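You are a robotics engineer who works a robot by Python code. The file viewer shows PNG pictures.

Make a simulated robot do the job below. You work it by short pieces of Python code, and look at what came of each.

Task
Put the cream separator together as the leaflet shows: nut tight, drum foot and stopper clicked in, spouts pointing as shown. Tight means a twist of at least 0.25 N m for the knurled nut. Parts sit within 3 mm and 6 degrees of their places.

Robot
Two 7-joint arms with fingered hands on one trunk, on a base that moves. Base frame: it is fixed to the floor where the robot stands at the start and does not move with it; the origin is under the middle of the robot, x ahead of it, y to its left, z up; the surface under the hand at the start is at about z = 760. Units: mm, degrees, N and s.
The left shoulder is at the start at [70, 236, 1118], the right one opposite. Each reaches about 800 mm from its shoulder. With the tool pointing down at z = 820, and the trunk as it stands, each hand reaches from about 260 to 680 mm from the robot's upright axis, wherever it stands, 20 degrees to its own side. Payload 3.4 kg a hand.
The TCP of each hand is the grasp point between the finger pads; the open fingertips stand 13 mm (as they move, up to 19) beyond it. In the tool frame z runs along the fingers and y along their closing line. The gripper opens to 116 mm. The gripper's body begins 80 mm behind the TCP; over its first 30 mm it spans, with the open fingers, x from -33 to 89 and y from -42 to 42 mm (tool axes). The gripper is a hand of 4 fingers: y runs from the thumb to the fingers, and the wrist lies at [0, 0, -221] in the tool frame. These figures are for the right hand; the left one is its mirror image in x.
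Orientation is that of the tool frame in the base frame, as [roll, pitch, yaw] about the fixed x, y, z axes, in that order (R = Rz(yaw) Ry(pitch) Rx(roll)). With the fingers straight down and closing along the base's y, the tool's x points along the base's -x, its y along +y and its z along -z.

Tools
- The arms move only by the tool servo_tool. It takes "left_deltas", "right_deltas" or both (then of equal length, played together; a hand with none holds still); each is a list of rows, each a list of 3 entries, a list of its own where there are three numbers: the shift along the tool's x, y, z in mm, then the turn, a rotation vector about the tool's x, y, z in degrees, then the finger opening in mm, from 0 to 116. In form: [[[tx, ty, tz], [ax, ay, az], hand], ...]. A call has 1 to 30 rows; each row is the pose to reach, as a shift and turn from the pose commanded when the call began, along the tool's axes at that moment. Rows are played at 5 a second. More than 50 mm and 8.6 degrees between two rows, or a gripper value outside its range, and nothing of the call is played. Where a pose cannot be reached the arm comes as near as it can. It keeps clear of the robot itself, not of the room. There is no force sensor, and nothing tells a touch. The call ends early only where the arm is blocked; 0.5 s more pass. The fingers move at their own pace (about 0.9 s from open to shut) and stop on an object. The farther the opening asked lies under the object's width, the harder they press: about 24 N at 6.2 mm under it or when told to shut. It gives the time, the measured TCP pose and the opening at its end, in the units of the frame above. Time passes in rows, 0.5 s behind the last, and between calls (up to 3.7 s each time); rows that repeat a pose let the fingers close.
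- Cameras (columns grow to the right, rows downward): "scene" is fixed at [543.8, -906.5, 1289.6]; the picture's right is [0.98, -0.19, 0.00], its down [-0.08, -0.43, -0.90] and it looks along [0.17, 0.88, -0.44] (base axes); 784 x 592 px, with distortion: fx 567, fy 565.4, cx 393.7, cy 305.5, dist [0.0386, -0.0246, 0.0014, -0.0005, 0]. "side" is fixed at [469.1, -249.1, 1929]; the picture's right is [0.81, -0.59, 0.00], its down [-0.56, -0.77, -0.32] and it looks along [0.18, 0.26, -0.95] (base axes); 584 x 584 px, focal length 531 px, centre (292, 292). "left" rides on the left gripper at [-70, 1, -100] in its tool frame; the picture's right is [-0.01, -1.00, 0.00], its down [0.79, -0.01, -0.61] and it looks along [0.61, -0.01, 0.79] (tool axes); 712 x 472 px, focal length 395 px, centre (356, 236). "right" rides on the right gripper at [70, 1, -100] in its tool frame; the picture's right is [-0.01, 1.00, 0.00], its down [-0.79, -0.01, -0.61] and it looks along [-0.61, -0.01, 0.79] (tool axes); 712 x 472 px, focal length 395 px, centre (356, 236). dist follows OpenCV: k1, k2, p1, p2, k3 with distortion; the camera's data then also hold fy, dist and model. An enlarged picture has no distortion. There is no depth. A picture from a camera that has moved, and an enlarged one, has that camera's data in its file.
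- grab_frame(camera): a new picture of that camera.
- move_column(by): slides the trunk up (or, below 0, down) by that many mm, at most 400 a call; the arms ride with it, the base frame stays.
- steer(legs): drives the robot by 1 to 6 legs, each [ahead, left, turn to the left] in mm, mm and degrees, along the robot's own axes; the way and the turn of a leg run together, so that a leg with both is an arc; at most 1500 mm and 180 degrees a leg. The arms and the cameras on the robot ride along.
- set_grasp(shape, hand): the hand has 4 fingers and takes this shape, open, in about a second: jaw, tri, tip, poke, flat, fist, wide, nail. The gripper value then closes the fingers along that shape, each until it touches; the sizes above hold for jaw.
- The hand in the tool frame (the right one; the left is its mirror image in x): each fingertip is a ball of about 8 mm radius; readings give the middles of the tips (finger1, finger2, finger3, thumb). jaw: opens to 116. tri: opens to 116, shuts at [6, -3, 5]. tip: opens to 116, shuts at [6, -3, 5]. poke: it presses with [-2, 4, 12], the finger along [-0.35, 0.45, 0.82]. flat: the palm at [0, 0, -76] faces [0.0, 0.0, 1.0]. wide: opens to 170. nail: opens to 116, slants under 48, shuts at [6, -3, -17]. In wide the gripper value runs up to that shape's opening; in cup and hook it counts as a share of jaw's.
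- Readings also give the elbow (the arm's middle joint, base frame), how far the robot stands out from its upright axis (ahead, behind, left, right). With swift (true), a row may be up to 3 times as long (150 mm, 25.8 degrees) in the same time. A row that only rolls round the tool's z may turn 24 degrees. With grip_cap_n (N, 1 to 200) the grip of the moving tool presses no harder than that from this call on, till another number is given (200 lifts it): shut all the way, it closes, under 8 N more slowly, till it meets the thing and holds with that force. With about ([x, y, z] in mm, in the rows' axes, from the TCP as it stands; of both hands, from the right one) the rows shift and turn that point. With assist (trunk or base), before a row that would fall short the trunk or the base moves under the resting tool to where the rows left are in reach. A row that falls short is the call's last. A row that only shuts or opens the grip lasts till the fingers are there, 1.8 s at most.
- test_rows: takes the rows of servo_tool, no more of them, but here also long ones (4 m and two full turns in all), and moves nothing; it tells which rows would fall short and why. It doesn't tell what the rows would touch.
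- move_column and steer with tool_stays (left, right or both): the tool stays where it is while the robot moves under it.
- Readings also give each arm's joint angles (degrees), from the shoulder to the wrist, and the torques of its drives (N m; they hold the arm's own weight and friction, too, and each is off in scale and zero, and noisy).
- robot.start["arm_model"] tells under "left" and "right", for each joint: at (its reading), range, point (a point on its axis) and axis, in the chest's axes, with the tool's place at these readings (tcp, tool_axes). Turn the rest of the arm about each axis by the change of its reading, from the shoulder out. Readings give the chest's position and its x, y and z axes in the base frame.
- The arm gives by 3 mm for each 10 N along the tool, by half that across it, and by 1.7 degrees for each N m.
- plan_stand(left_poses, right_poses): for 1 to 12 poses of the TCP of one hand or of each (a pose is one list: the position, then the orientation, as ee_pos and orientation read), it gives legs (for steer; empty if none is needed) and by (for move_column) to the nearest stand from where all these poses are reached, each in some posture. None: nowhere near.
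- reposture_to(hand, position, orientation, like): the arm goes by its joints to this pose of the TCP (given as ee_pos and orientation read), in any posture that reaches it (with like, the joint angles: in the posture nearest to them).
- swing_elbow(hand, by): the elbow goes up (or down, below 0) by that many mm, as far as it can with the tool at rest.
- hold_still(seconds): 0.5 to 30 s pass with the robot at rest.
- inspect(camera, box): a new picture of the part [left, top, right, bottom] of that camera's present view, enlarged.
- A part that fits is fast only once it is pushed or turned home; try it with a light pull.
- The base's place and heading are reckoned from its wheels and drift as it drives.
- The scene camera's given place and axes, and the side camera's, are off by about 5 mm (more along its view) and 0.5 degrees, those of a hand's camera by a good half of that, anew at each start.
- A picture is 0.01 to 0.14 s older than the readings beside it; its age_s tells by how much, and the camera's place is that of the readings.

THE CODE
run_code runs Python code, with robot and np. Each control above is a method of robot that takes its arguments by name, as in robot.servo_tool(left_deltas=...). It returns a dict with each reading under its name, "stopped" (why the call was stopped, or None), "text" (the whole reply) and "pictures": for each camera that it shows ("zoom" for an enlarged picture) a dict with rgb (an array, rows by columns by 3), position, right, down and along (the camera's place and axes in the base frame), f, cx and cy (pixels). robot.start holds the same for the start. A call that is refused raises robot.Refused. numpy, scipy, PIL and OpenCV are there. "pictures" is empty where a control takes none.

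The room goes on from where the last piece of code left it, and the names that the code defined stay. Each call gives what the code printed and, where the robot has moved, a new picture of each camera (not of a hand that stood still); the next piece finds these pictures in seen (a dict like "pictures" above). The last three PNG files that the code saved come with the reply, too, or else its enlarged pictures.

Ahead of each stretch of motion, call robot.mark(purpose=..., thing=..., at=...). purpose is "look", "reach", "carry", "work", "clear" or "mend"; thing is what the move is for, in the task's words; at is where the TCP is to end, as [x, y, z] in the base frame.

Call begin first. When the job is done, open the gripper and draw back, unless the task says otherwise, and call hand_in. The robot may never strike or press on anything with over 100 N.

Request:
begin()

```text
The code runs in /workdir/runs/start0.
time_s: 0.0
left_ee_pos: [384.1, 269.0, 1097.1]
left_orientation: [-179.9, -0.1, 180.0]
left_grip_width: 115.9
left_shape: jaw
left_fingertips: [[-19.4, 66.1, 5.0], [19.1, 66.2, 5.1], [19.2, -66.7, 5.6], [-18.4, -66.3, 4.7]]
left_joint angles: [112.8, 64.1, -78.3, 111.6, 112.8, -115.2, 143.8]
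left_joint torques: [8.06, -2.18, 4.99, -1.01, -0.02, 0.01, 0.0]
left_elbow: [203.3, 470.4, 1182.8]
right_ee_pos: [462.6, -105.4, 1094.5]
right_orientation: [180.0, -0.1, -180.0]
right_grip_width: 115.6
right_shape: jaw
right_fingertips: [[18.7, 66.3, 5.2], [-18.6, 65.6, 5.2], [-18.9, -65.5, 5.1], [19.3, -65.7, 4.6]]
right_joint angles: [102.5, 27.7, -70.6, 87.7, 101.1, -115.2, -25.6]
right_joint torques: [12.17, -1.12, 6.64, -0.74, 0.01, -0.18, -0.28]
right_elbow: [315.6, -339.9, 1185.1]
trunk travel left (down, up): [-625.0, 315.0]
robot x, y, heading: [-2.8, -0.3, 0.3]
stands out: [510.0, 263.0, 539.0, 411.0]
chest position: [4.0, 2.5, 1118.6]
chest axes: [[1.0, 0.0, -0.0027], [0.0, 1.0, -0.0007], [0.0027, 0.0007, 1.0]]
at 0 s; pictures: scene, right, left, side
```

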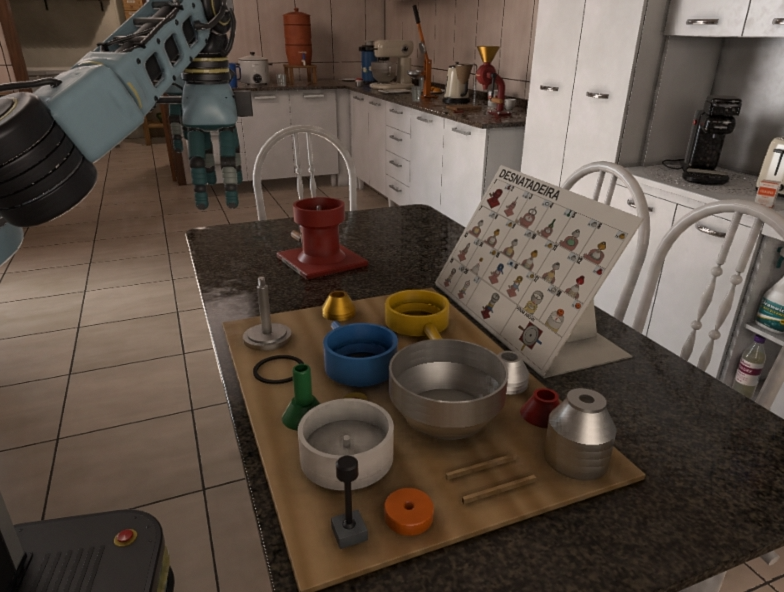

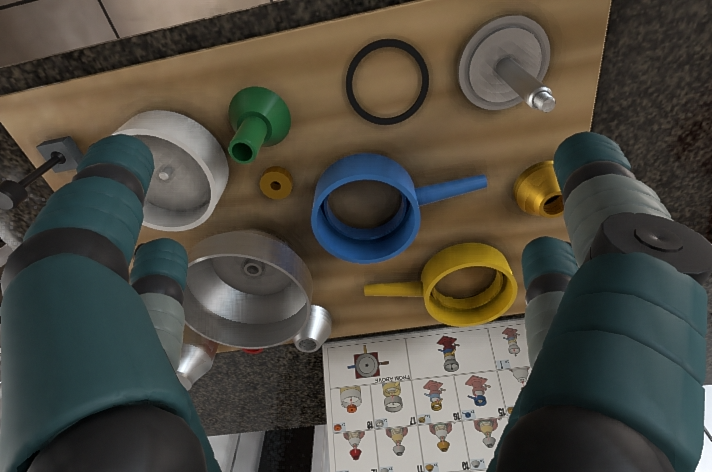

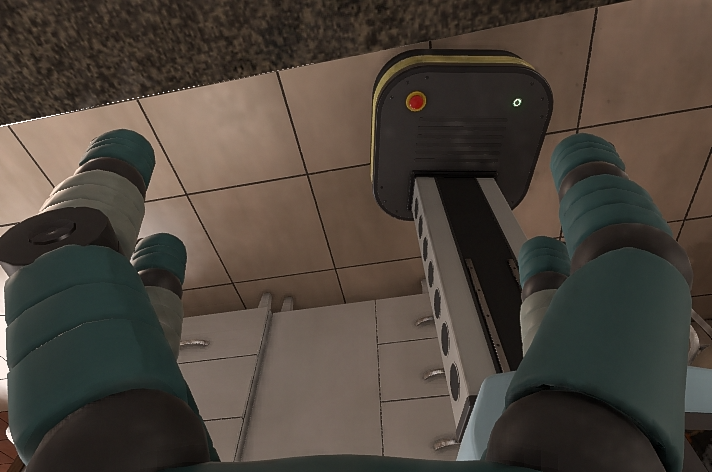

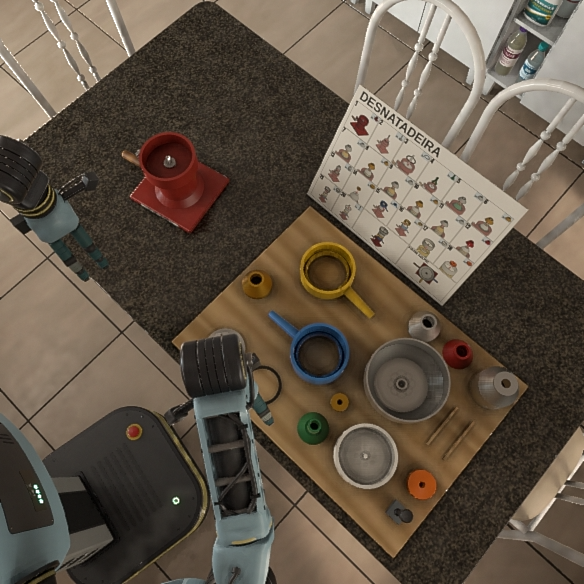

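```python
import json
s=robot.start
print({k:v for k,v in s.items() if k not in('pictures','text')})
for k,p in s['pictures'].items(): print(k,{a:b for a,b in p.items() if a!='rgb'})
r=robot.inspect(camera='side',box=[300,80,530,310])
r=robot.inspect(camera='scene',box=[430,160,650,380])
```

```text
{'stopped': None, 'time_s': 0.0, 'left_ee_pos': [384.1, 269.0, 1097.1], 'left_orientation': [-179.9, -0.1, 180.0], 'left_grip_width': 115.9, 'left_shape': 'jaw', 'left_fingertips': [[-19.4, 66.1, 5.0], [19.1, 66.2, 5.1], [19.2, -66.7, 5.6], [-18.4, -66.3, 4.7]], 'left_joint angles': [112.8, 64.1, -78.3, 111.6, 112.8, -115.2, 143.8], 'left_joint torques': [8.06, -2.18, 4.99, -1.01, -0.02, 0.01, 0.0], 'left_elbow': [203.3, 470.4, 1182.8], 'right_ee_pos': [462.6, -105.4, 1094.5], 'right_orientation': [180.0, -0.1, -180.0], 'right_grip_width': 115.6, 'right_shape': 'jaw', 'right_fingertips': [[18.7, 66.3, 5.2], [-18.6, 65.6, 5.2], [-18.9, -65.5, 5.1], [19.3, -65.7, 4.6]], 'right_joint angles': [102.5, 27.7, -70.6, 87.7, 101.1, -115.2, -25.6], 'right_joint torques': [12.17, -1.12, 6.64, -0.74, 0.01, -0.18, -0.28], 'right_elbow': [315.6, -339.9, 1185.1], 'trunk travel left (down, up)': [-625.0, 315.0], 'robot x, y, heading': [-2.8, -0.3, 0.3], 'stands out': [510.0, 263.0, 539.0, 411.0], 'chest position': [4.0, 2.5, 1118.6], 'chest axes': [[1.0, 0.0, -0.0027], [0.0, 1.0, -0.0007], [0.0027, 0.0007, 1.0]], 'arm_model': {'left': {'at': [112.77, 64.1, -78.33, 111.64, 112.81, -115.22, 143.81], 'range': [[-66.0, 170.0], [-23.0, 147.0], [-147.0, 147.0], [2.0, 144.0], [-164.0, 164.0], [-115.0, 115.0], [-172.0, 172.0]], 'point': [[67.0, 168.4, 0.4], [67.0, 235.3, 0.4], [100.0, 309.1, 14.4], [198.0, 469.0, 62.3], [268.2, 417.6, 114.1], [378.1, 267.0, 202.6], [378.4, 267.0, 147.6]], 'axis': [[0.0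, -1.0, -0.0007], [-0.3895, -0.0006, 0.921], [-0.4024, -0.8994, -0.1708], [0.5491, -0.0878, -0.8312], [-0.5326, 0.7297, -0.4289], [-0.8066, -0.5911, -0.004], [-0.005, 0.0001, 1.0]], 'slides': [False, False, False, False, False, False, False], 'tcp': [379.2, 267.0, -18.8], 'tool_axes': [[-1.0, -0.0007, -0.005], [-0.0007, 1.0, -0.0001], [0.005, -0.0001, -1.0]]}, 'right': {'at': [102.52, 27.67, -70.59, 87.71, 101.06, -115.22, -25.58], 'range': [[-66.0, 170.0], [-23.0, 147.0], [-147.0, 147.0], [2.0, 144.0], [-164.0, 164.0], [-115.0, 115.0], [-172.0, 172.0]], 'point': [[67.0, -170.0, 0.2], [67.0, -236.9, 0.1], [137.9, -275.0, 16.0], [313.5, -340.0, 65.2], [375.6, -275.0, 111.9], [455.8, -106.6, 200.3], [456.0, -106.6, 145.3]], 'axis': [[0.0, -1.0, -0.0007], [0.2194, 0.0007, -0.9756], [0.864, -0.4645, 0.194], [-0.3575, -0.2949, 0.8861], [0.3886, 0.8158, 0.4283], [0.902, -0.4317, 0.0038], [0.0044, 0.0006, -1.0]], 'slides': [False, False, False, False, False, False, False], 'tcp': [456.7, -106.5, -21.1], 'tool_axes': [[-1.0, -0.0001, -0.0044], [-0.0001, 1.0, 0.0006], [0.0044, 0.0006, -1.0]]}}}
scene {'position': array([ 543.8, -906.5, 1289.6]), 'right': array([ 0.9819, -0.1894,  0.    ]), 'down': array([-0.0833, -0.432 , -0.898 ]), 'along': array([ 0.1701,  0.8818, -0.4399]), 'f': 567.0, 'cx': 393.7, 'cy': 305.5, 'fy': 565.4, 'dist': array([ 0.0386, -0.0246,  0.0014, -0.0005,  0.    ]), 'model': 'radial', 'age_s': 0.032}
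right {'position': array([ 394.1, -104.4, 1193.7]), 'right': array([ 0.0093,  1.    , -0.0018]), 'down': array([ 0.7957, -0.0062,  0.6056]), 'along': array([ 0.6056, -0.0071, -0.7957]), 'f': 395.3, 'cx': 356.0, 'cy': 236.0, 'age_s': 0.023}
left {'position': array([ 453.7,  269. , 1196. ]), 'right': array([ 0.0089, -1.    ,  0.0011]), 'down': array([-0.7939, -0.0064,  0.608 ]), 'along': array([-0.6079, -0.0063, -0.7939]), 'f': 395.3, 'cx': 356.0, 'cy': 236.0, 'age_s': 0.03}
side {'position': array([ 469.1, -249.1, 1929. ]), 'right': array([ 0.811 , -0.5851,  0.    ]), 'down': array([-0.5553, -0.7697, -0.3151]), 'along': array([ 0.1843,  0.2555, -0.9491]), 'f': 530.8, 'cx': 292.0, 'cy': 292.0, 'age_s': 0.032}
at 0 s; pictures: 002_zoom.png, 003_zoom.png
```

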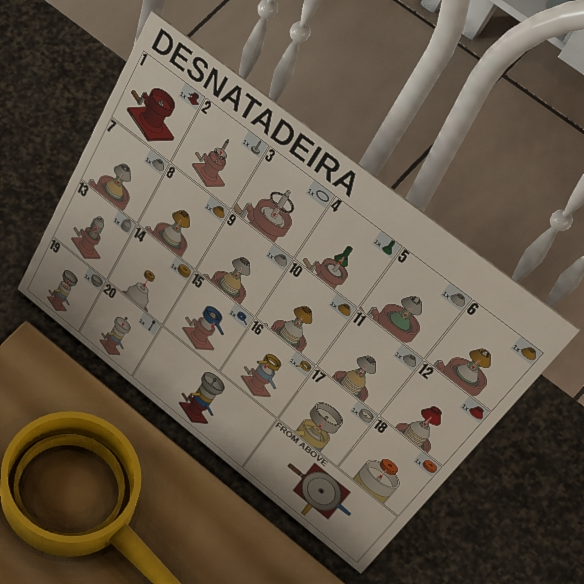

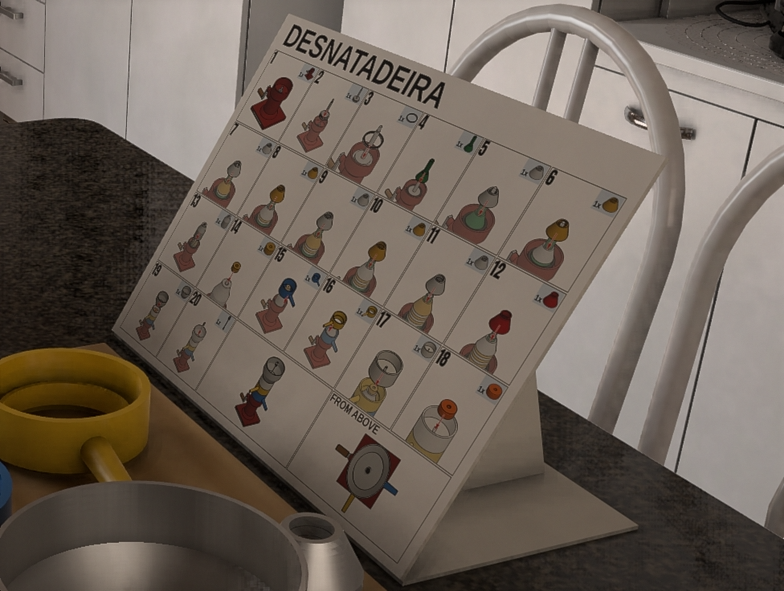

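```python
from PIL import Image
import cv2
def zoom(cam,box,name=None):
    r=robot.inspect(camera=cam,box=[int(b) for b in box]); p=r['pictures']['zoom']
    if name: Image.fromarray(p['rgb']).save(name)
    return p
def gam(rgb,g=0.7): return (255*(rgb/255.)**g).astype(np.uint8)
ps=[zoom('side',b) for b in ([335,95,435,195],[400,130,500,230],[305,140,405,240],[360,170,460,270],[400,210,500,310],[300,170,400,270])]
Image.fromarray(gam(np.hstack([p['rgb'] for p in ps[:2]]))).save('a.png')
Image.fromarray(gam(np.hstack([p['rgb'] for p in ps[2:4]]))).save('b.png')
Image.fromarray(gam(np.hstack([p['rgb'] for p in ps[4:]]))).save('c.png')
```

```text
at 0 s; pictures: a.png, b.png, c.png
```

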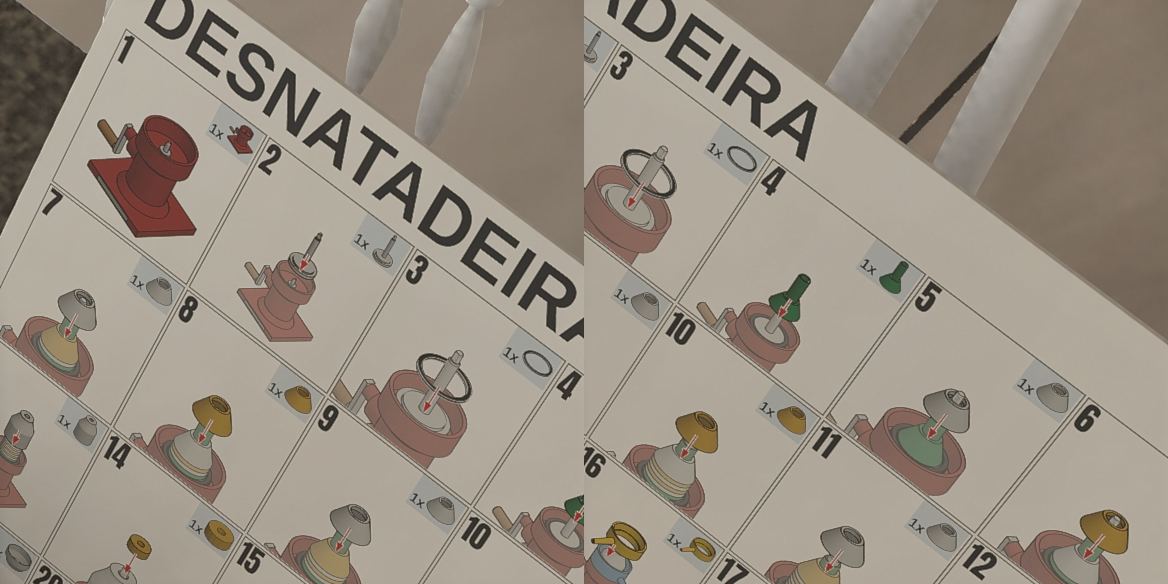

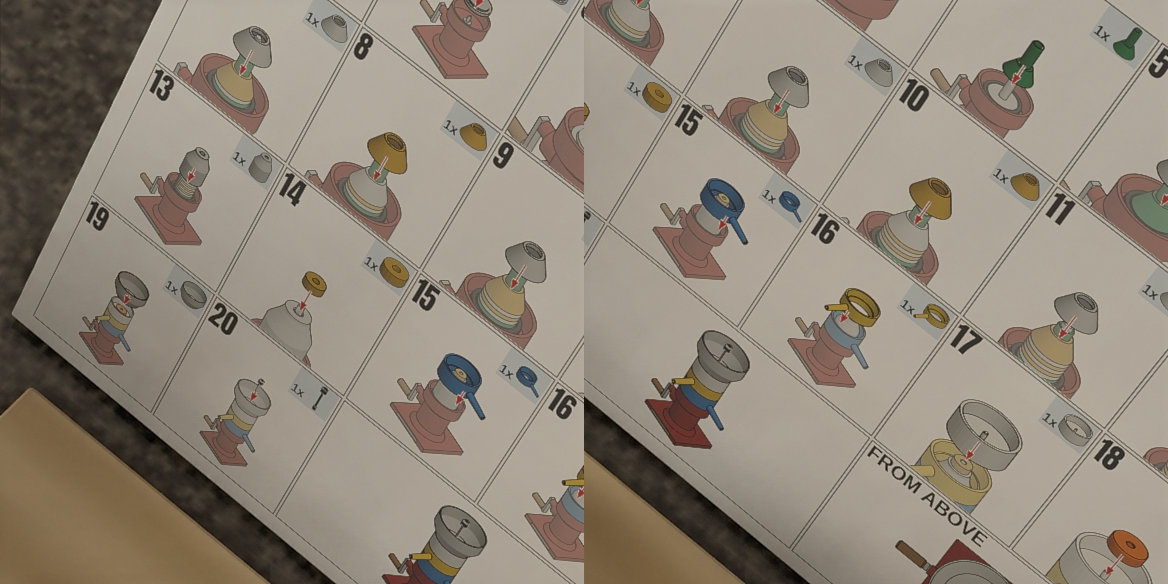

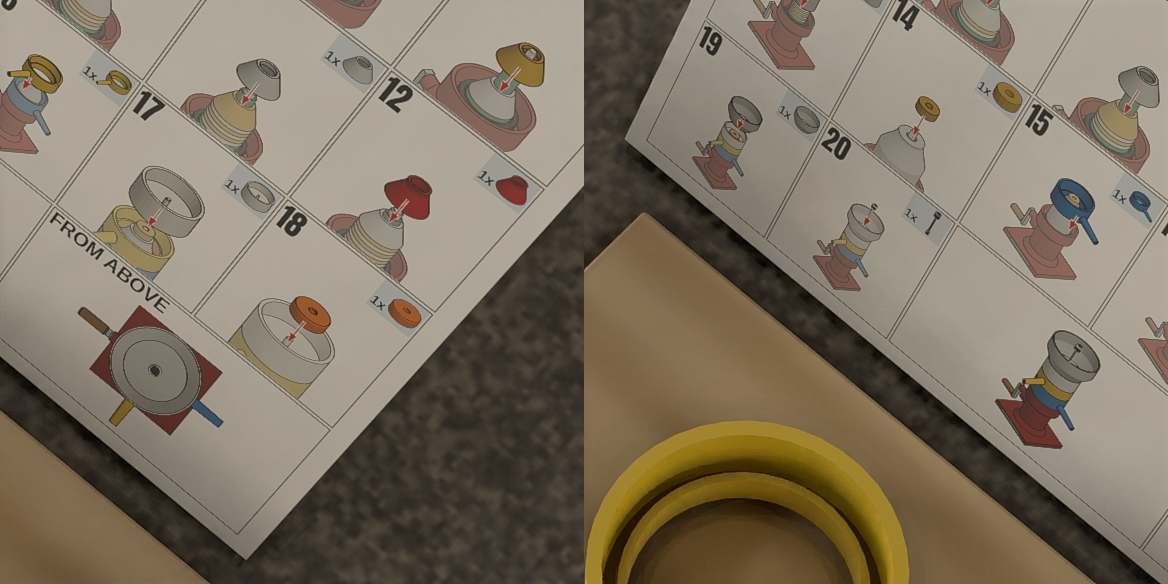

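```python
ps=[zoom('scene',b) for b in ([230,260,410,396],[370,280,550,416],[260,380,500,561],[470,330,650,466],[250,170,400,283],[280,430,460,566])]
Image.fromarray(gam(np.hstack([p['rgb'] for p in ps[:2]]))).save('a.png')
Image.fromarray(gam(np.hstack([p['rgb'] for p in ps[2:4]]))).save('b.png')
Image.fromarray(gam(np.hstack([p['rgb'] for p in ps[4:]]))).save('c.png')
for p in ps: print(p['rgb'].shape,{a:b for a,b in p.items() if a!='rgb'})
```

```text
(591, 784, 3) {'position': array([ 543.8, -906.5, 1289.6]), 'right': array([ 0.9819, -0.1894,  0.    ]), 'down': array([-0.0833, -0.432 , -0.898 ]), 'along': array([ 0.1701,  0.8818, -0.4399]), 'f': 2460.2, 'cx': 710.3, 'cy': 198.1, 'age_s': 0.032}
(591, 784, 3) {'position': array([ 543.8, -906.5, 1289.6]), 'right': array([ 0.9819, -0.1894,  0.    ]), 'down': array([-0.0833, -0.432 , -0.898 ]), 'along': array([ 0.1701,  0.8818, -0.4399]), 'f': 2461.7, 'cx': 105.0, 'cy': 111.1, 'age_s': 0.032}
(591, 784, 3) {'position': array([ 543.8, -906.5, 1289.6]), 'right': array([ 0.9819, -0.1894,  0.    ]), 'down': array([-0.0833, -0.432 , -0.898 ]), 'along': array([ 0.1701,  0.8818, -0.4399]), 'f': 1857.2, 'cx': 436.4, 'cy': -242.4, 'age_s': 0.032}
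(591, 784, 3) {'position': array([ 543.8, -906.5, 1289.6]), 'right': array([ 0.9819, -0.1894,  0.    ]), 'down': array([-0.0833, -0.432 , -0.898 ]), 'along': array([ 0.1701,  0.8818, -0.4399]), 'f': 2466.2, 'cx': -327.3, 'cy': -105.7, 'age_s': 0.032}
(591, 784, 3) {'position': array([ 543.8, -906.5, 1289.6]), 'right': array([ 0.9819, -0.1894,  0.    ]), 'down': array([-0.0833, -0.432 , -0.898 ]), 'along': array([ 0.1701,  0.8818, -0.4399]), 'f': 2961.0, 'cx': 749.6, 'cy': 708.9, 'age_s': 0.032}
(591, 784, 3) {'position': array([ 543.8, -906.5, 1289.6]), 'right': array([ 0.9819, -0.1894,  0.    ]), 'down': array([-0.0833, -0.432 , -0.898 ]), 'along': array([ 0.1701,  0.8818, -0.4399]), 'f': 2478.5, 'cx': 494.8, 'cy': -542.2, 'age_s': 0.032}
at 0 s; pictures: a.png, b.png, c.png
```

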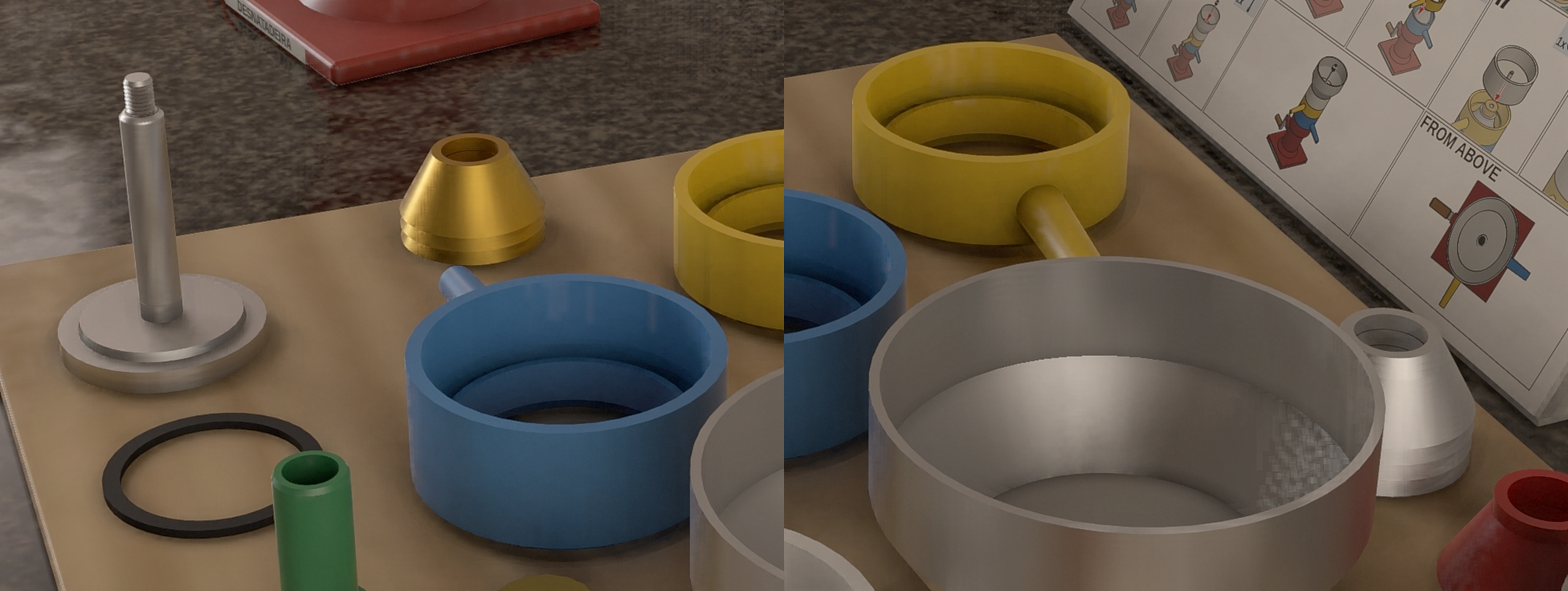

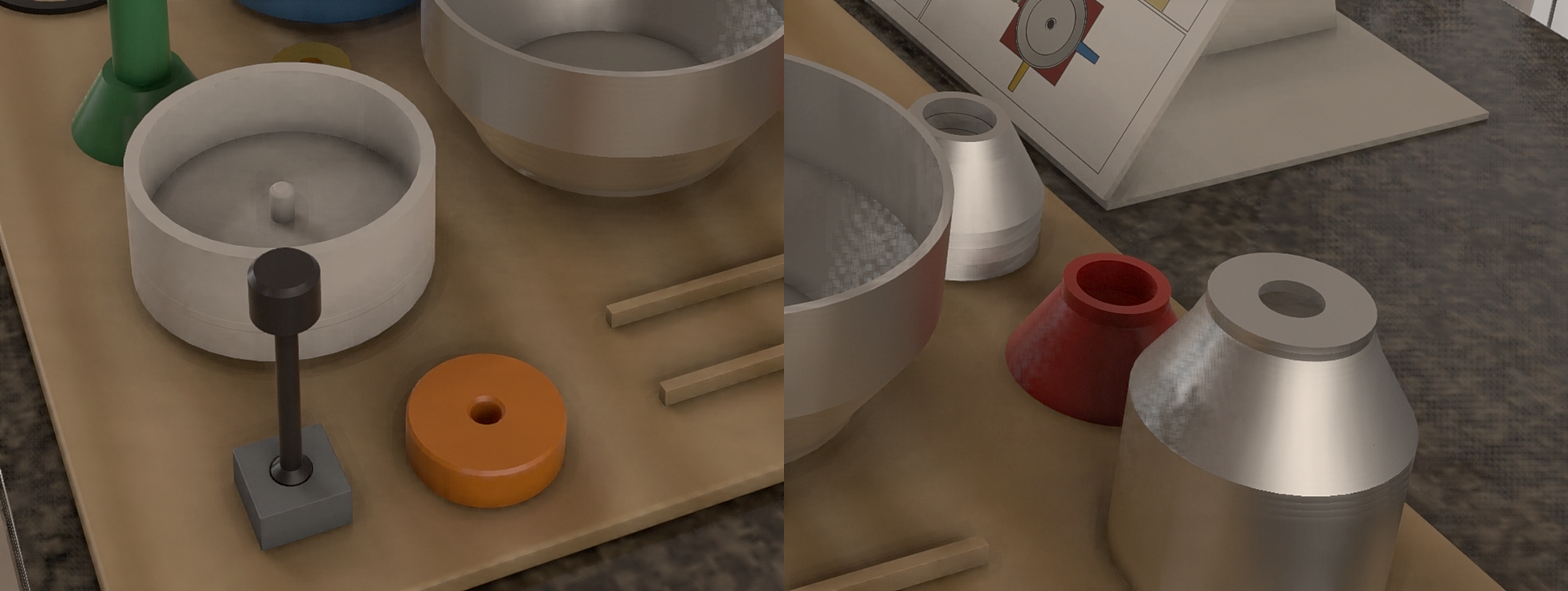

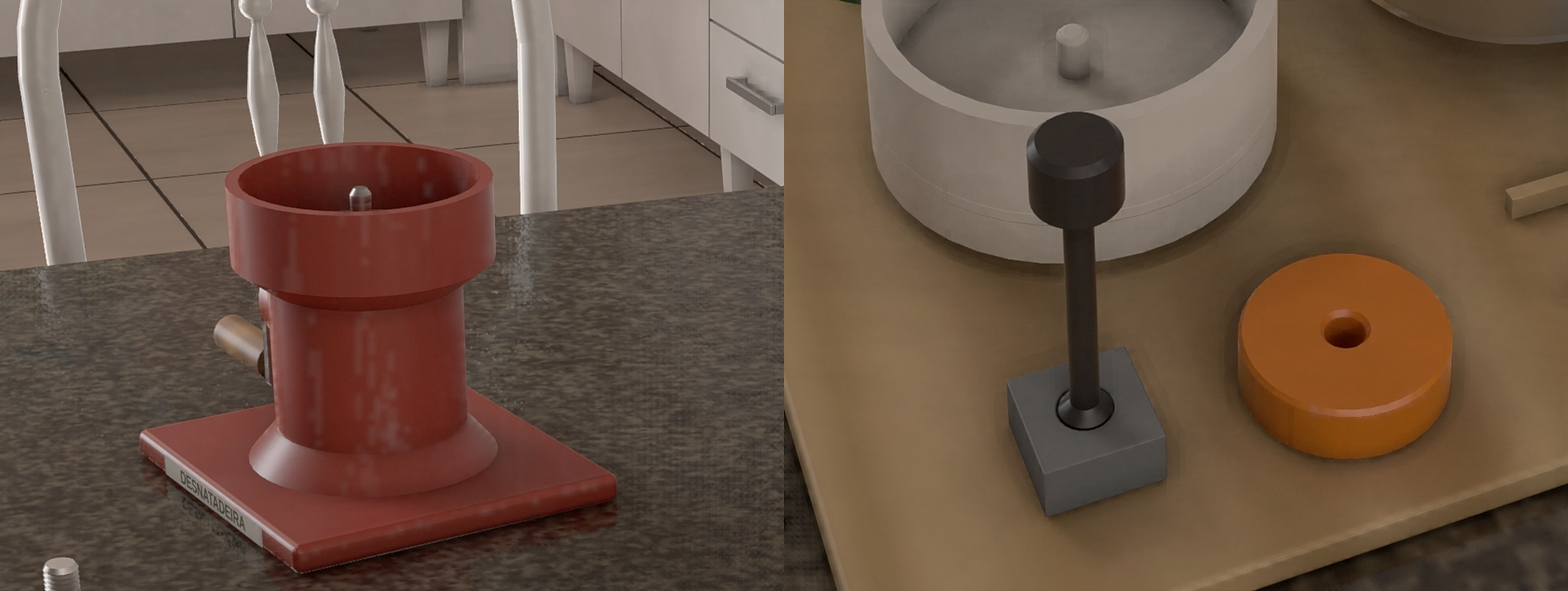

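```python
ps=[zoom('side',b) for b in ([115,115,235,235],[230,230,380,380],[355,295,530,470],[285,380,445,540],[140,130,200,190],[395,295,525,425])]
Image.fromarray(gam(np.hstack([p['rgb'] for p in ps[:2]]))).save('a.png')
Image.fromarray(gam(np.hstack([p['rgb'] for p in ps[2:4]]))).save('b.png')
Image.fromarray(gam(np.hstack([p['rgb'] for p in ps[4:]]))).save('c.png')
for p in ps: print(p['rgb'].shape,{a:b for a,b in p.items() if a in ('f','cx','cy')})
```

```text
(584, 584, 3) {'f': 2583.1, 'cx': 861.4, 'cy': 861.4}
(584, 584, 3) {'f': 2066.5, 'cx': 241.4, 'cy': 241.4}
(584, 584, 3) {'f': 1771.3, 'cx': -210.2, 'cy': -10.0}
(584, 584, 3) {'f': 1937.4, 'cx': 25.6, 'cy': -321.2}
(584, 584, 3) {'f': 5166.3, 'cx': 1479.5, 'cy': 1576.8}
(584, 584, 3) {'f': 2384.4, 'cx': -462.7, 'cy': -13.5}
at 0 s; pictures: a.png, b.png, c.png
```

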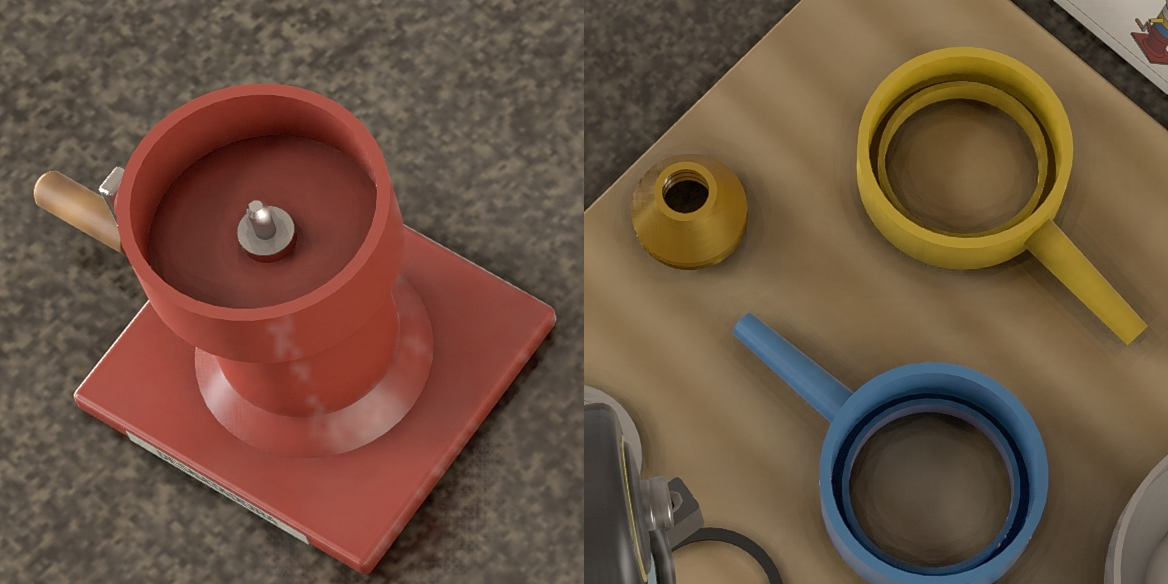

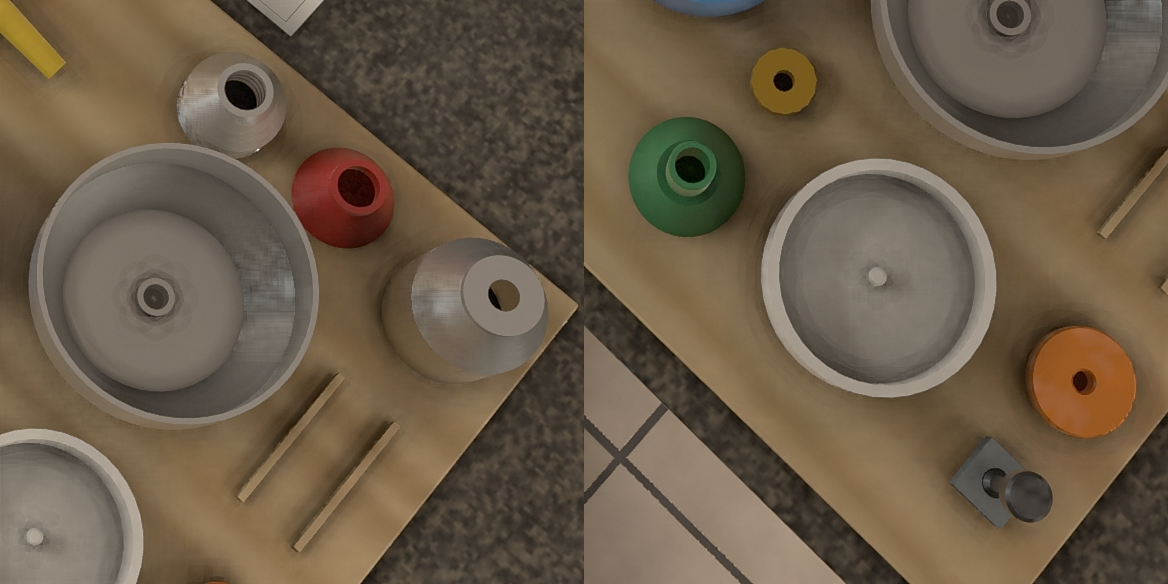

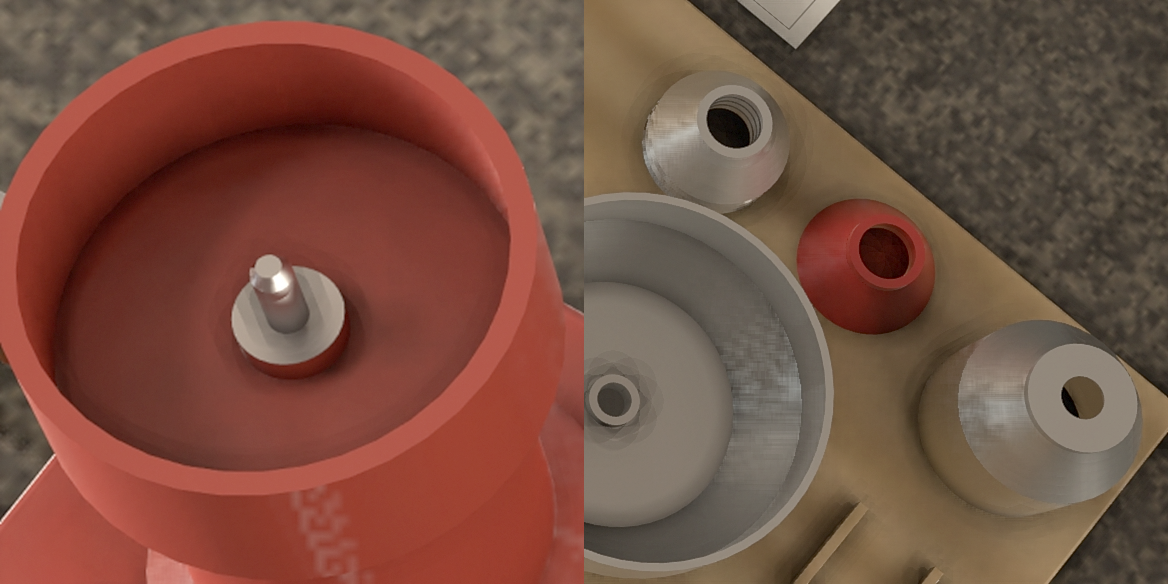

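```python
ps=[zoom('right',b) for b in ([330,0,570,159],[110,70,350,229],[295,140,575,326],[160,215,380,361],[0,110,180,229],[320,320,530,460])]
Image.fromarray(gam(np.hstack([p['rgb'] for p in ps[:2]]))).save('a.png')
Image.fromarray(gam(np.hstack([p['rgb'] for p in ps[2:4]]))).save('b.png')
Image.fromarray(gam(np.hstack([p['rgb'][:468] for p in ps[4:]]))).save('c.png')
for p in ps: print(p['rgb'].shape,{a:b for a,b in p.items() if a in ('f','cx','cy')})
```

```text
(472, 712, 3) {'f': 1172.8, 'cx': 77.1, 'cy': 700.1}
(472, 712, 3) {'f': 1172.8, 'cx': 729.8, 'cy': 492.6}
(472, 712, 3) {'f': 1003.2, 'cx': 155.5, 'cy': 243.6}
(472, 712, 3) {'f': 1278.1, 'cx': 634.0, 'cy': 67.9}
(472, 712, 3) {'f': 1563.8, 'cx': 1408.2, 'cy': 499.0}
(472, 712, 3) {'f': 1332.8, 'cx': 123.4, 'cy': -283.2}
at 0 s; pictures: a.png, b.png, c.png
```

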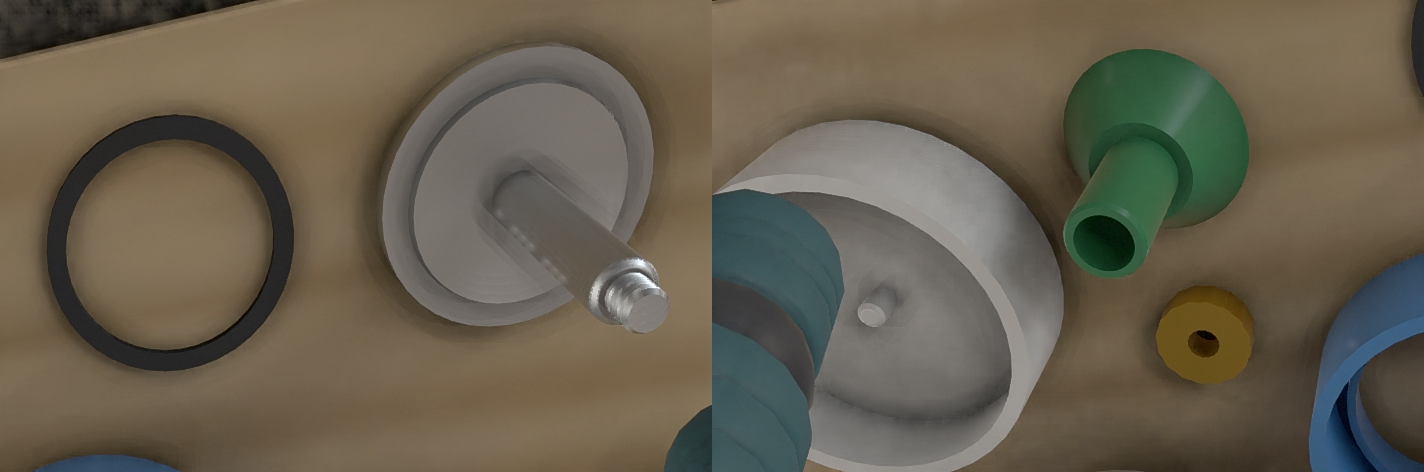

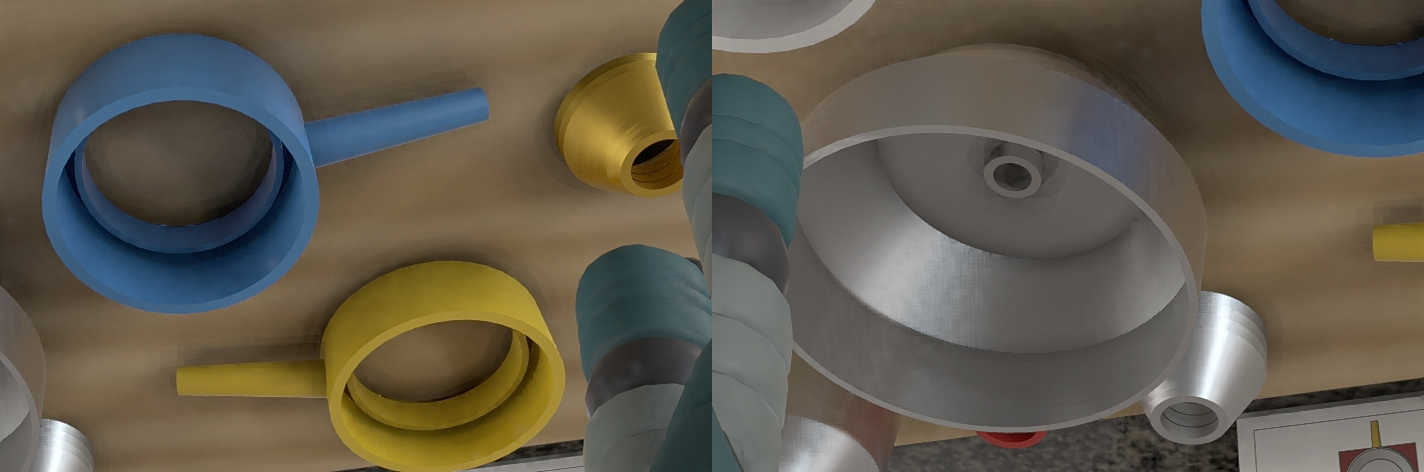

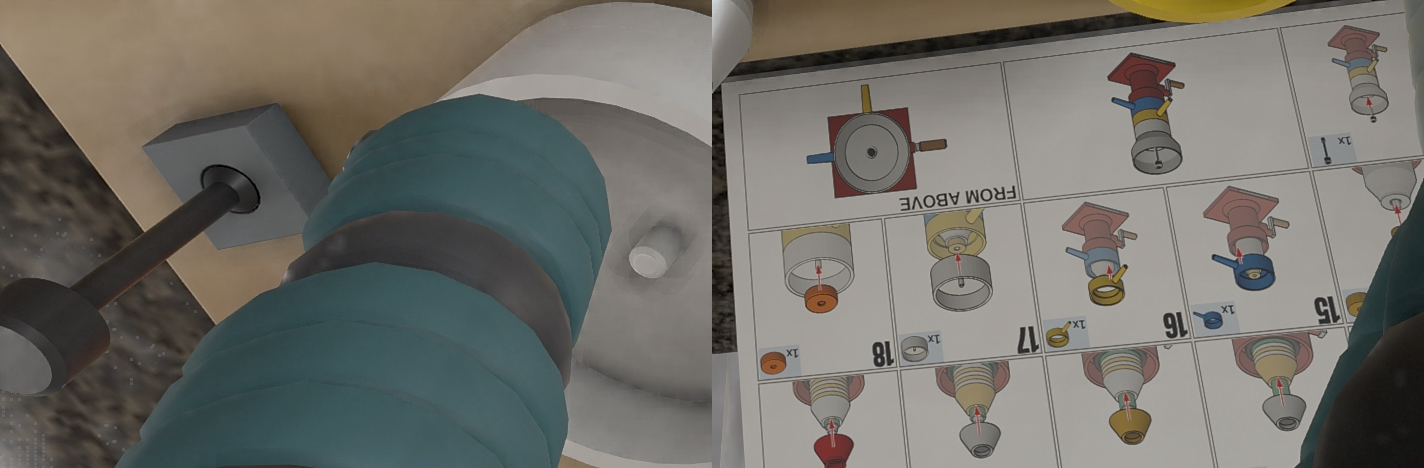

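```python
from scipy.spatial.transform import Rotation as Rot
from scipy.optimize import least_squares
from scipy import ndimage as ndi
np.set_printoptions(precision=1,suppress=True,linewidth=160)
S0=robot.start['pictures']
def camz(cam,f,cx,cy):
    p=S0[cam]; return dict(position=p['position'],right=p['right'],down=p['down'],along=p['along'],f=f,cx=cx,cy=cy)
def ray(p,u,v):
    d=p['right']*(u-p['cx'])/p['f']+p['down']*(v-p['cy'])/p['f']+p['along']; return np.array(p['position'],float),d/np.linalg.norm(d)
def proj(p,X):
    X=np.asarray(X,float)-p['position']; z=X@p['along']
    return np.stack([p['cx']+p['f']*(X@p['right'])/z,p['cy']+p['f']*(X@p['down'])/z],-1)
def tri(obs):
    A=np.zeros((3,3));b=np.zeros(3);rs=[ray(*o) for o in obs]
    for o,d in rs:
        M=np.eye(3)-np.outer(d,d);A+=M;b+=M@o
    X=np.linalg.solve(A,b)
    return X,np.array([np.linalg.norm(np.cross(X-o,d)) for o,d in rs])
def onz(p,u,v,z):
    o,d=ray(p,u,v); return o+d*(z-o[2])/d[2]
sd1=camz('side',2583.1,861.4,861.4);sd2=camz('side',2066.5,241.4,241.4);sd3=camz('side',1771.3,-210.2,-10);sd4=camz('side',1937.4,25.6,-321.2)
sc1=camz('scene',2460.2,710.3,198.1);sc2=camz('scene',2461.7,105,111.1);sc3=camz('scene',1857.2,436.4,-242.4);sc4=camz('scene',2466.2,-327.3,-105.7);sc5=camz('scene',2961,749.6,708.9);sc6=camz('scene',2478.5,494.8,-542.2)
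r1=camz('right',1172.8,77.1,700.1);r2=camz('right',1172.8,729.8,492.6);r3=camz('right',1003.2,155.5,243.6);r4=camz('right',1278.1,634,67.9);r5=camz('right',1563.8,1408.2,499)
F={'pin':[(sd1,255,207),(sc5,360,188)],'hrim':[(sd1,254,201),(sc5,360,180)],
'bL':[(sd1,75,398),(sc5,140,432)],'bF':[(sd1,362,566),(sc5,297,548)],'bR':[(sd1,555,312),(sc5,615,477)],
'spindle':[(sc1,137,78),(r1,645,310)],'footc':[(sc1,162,315),(r1,520,193)],'ring':[(sc1,215,473),(r1,171,243)],
'green':[(sc1,311,467),(r2,394,243),(sd4,106,164)],'gold':[(sc1,469,150),(sd2,102,187),(r3,660,165)],
'nut':[(r2,492,342),(sd4,200,81)],'blue':[(sc1,567,352),(r3,181,198),(sd2,351,476)],'yel':[(sc2,207,97),(sd2,382,148),(r3,447,390)],
'silver':[(sc2,601,331),(sd3,245,90),(r4,476,417)],'red':[(sc4,333,283),(sd3,357,187)],'hood':[(sc4,508,301),(sd3,504,295)],
'bowl':[(sc2,343,390),(sd3,177,281)],'chamber':[(sc3,280,158),(sd4,296,277)],'chpin':[(sc3,282,188),(sd4,293,276),(r2,159,315)],
'float':[(sc3,487,410),(sd4,500,381)],'stopper':[(sc3,284,270),(sd4,444,496)],'stopbase':[(sc3,291,469),(sd4,412,483),(r5,230,189)]}
for k,o in F.items(): print(k,*tri(o))
```

```text
pin [624.1 444.8 902.5] [3.9 3.9]
hrim [624.5 445.2 906.2] [4.1 4.1]
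bL [512.8 491.3 772.4] [4.3 4.3]
bF [580.3 328.8 772.9] [4. 4.]
bR [734.4 392.  771.3] [5.2 5.2]
spindle [492.8  36.3 897.2] [3.8 3.8]
footc [492.3  37.9 786.8] [3.8 3.8]
ring [511.3 -74.5 775.2] [2.9 2.9]
green [ 549.2 -210.   858.1] [4.3 2.2 2.3]
gold [636.1 120.6 814.9] [7.5 5.  4.4]
nut [ 628.6 -201.3  786.3] [0.8 0.8]
blue [648.8 -95.8 825.7] [4.2 0.3 4.3]
yel [778.7  47.3 817.6] [5.1 4.8 1.6]
silver [ 875.7 -180.   823.1] [7.1 6.4 2.3]
red [ 900.6 -267.8  803.9] [5.2 5.2]
hood [ 903.5 -367.   865.7] [5.9 5.9]
bowl [ 755.3 -247.3  852. ] [4.6 4.6]
chamber [ 598.3 -316.4  825.5] [3.6 3.6]
chpin [ 599.5 -316.4  811.6] [4.7 3.2 1.6]
float [ 659.  -427.3  790.8] [4.4 4.4]
stopper [ 587.3 -439.2  877.1] [3.5 3.5]
stopbase [ 587.5 -439.6  790.1] [4.6 3.5 1.2]
at 0 s; pictures: none, as the robot has not moved
```

```python
def undist(u,v):
    p=S0['scene'];K=np.array([[p['f'],0,p['cx']],[0,p['fy'],p['cy']],[0,0,1]])
    q=cv2.undistortPoints(np.array([[[u,v]]],float),K,p['dist'])[0,0]; return q[0]*p['f']+p['cx'],q[1]*p['f']+p['cy']
SC=S0['scene'];SD=S0['side'];RC=S0['right'];LC=S0['left']
print('button',tri([(SC,*undist(125,537)),(SD,134,431),(LC,416,101)]))
for uv in [(187,231),(273,590),(420,205),(784,420),(784,560)]: print('table',onz(SC,*undist(*uv),762))
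for uv in [(207,2),(35,130),(100,275),(180,365),(375,584),(470,570),(584,400),(584,280)]: print('tableS',onz(SD,*uv,762))
for uv in [(0,127),(330,58),(670,0)]: print('tableL',onz(LC,*uv,762))
for uv in [(172,343),(311,207),(528,387),(394,556)]: print('board',onz(SD,*uv,770))
for a,b in [((435,287),(307,194)),((545,376),(443,306)),((502,165),(360,85)),((642,218),(527,210))]: print('leaflet',tri([(SC,*undist(*a)),(SD,*b)]))
zb=tri([(SC,*undist(125,537)),(SD,134,431),(LC,416,101)])[0][2]
for uv in [(385,70),(440,52),(530,62),(553,110),(530,190),(385,210),(372,150),(413,175),(480,177)]: print('base',onz(LC,*uv,zb-10))
ps=[zoom('side',[0,380,204,584]),zoom('scene',[0,330,347,592]),zoom('scene',[560,420,784,590])]
Image.fromarray(gam(ps[0]['rgb'])).save('a.png');Image.fromarray(gam(np.hstack([ps[1]['rgb'][:590],ps[2]['rgb'][:590]]))).save('b.png')
ps=zoom('scene',[0,0,320,242]);Image.fromarray(gam(ps['rgb'])).save('c.png')
```

```text
button (array([134.9, 121.3, 252.8]), array([7.8, 5. , 2.8]))
table [257.1 743.8 762. ]
table [ 497.4 -485.9  762. ]
table [977.4 880.9 762. ]
table [1243.8 -337.8  762. ]
table [1047.5 -552.2  762. ]
tableS [1006.6  907.   762. ]
tableS [415.9 809.5 762. ]
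tableS [355.7 362.1 762. ]
tableS [394.8  72.  762. ]
tableS [ 475.  -518.8  762. ]
tableS [ 642.4 -609.2  762. ]
tableS [1065.1 -505.9  762. ]
tableS [1265.7 -309.8  762. ]
tableL [274.7 673.  762. ]
tableL [351.7 294.3 762. ]
tableL [406.1 -30.1 762. ]
board [407.1 122.3 770. ]
board [858.9 212.4 770. ]
board [ 982.6 -413.2  770. ]
board [ 536.1 -500.4  770. ]
leaflet (array([872. , 255.2, 750.4]), array([6.5, 6.5]))
leaflet (array([ 950.7, -164.4,  764.5]), array([5.1, 5.1]))
leaflet (array([1018.7,  279.5, 1020.8]), array([4.7, 4.7]))
leaflet (array([1096.5, -131. , 1021.7]), array([5.8, 5.8]))
base [204.9 199.1 242.8]
base [244.3  77.9 242.8]
base [ 225.  -129.6  242.8]
base [ 115.3 -216.3  242.8]
base [-110.6 -222.7  242.8]
base [-180.8  178.4  242.8]
base [  6.2 222.3 242.8]
base [-66.2 108.4 242.8]
base [-70.8 -74.9 242.8]
at 0 s; pictures: a.png, b.png, c.png
```

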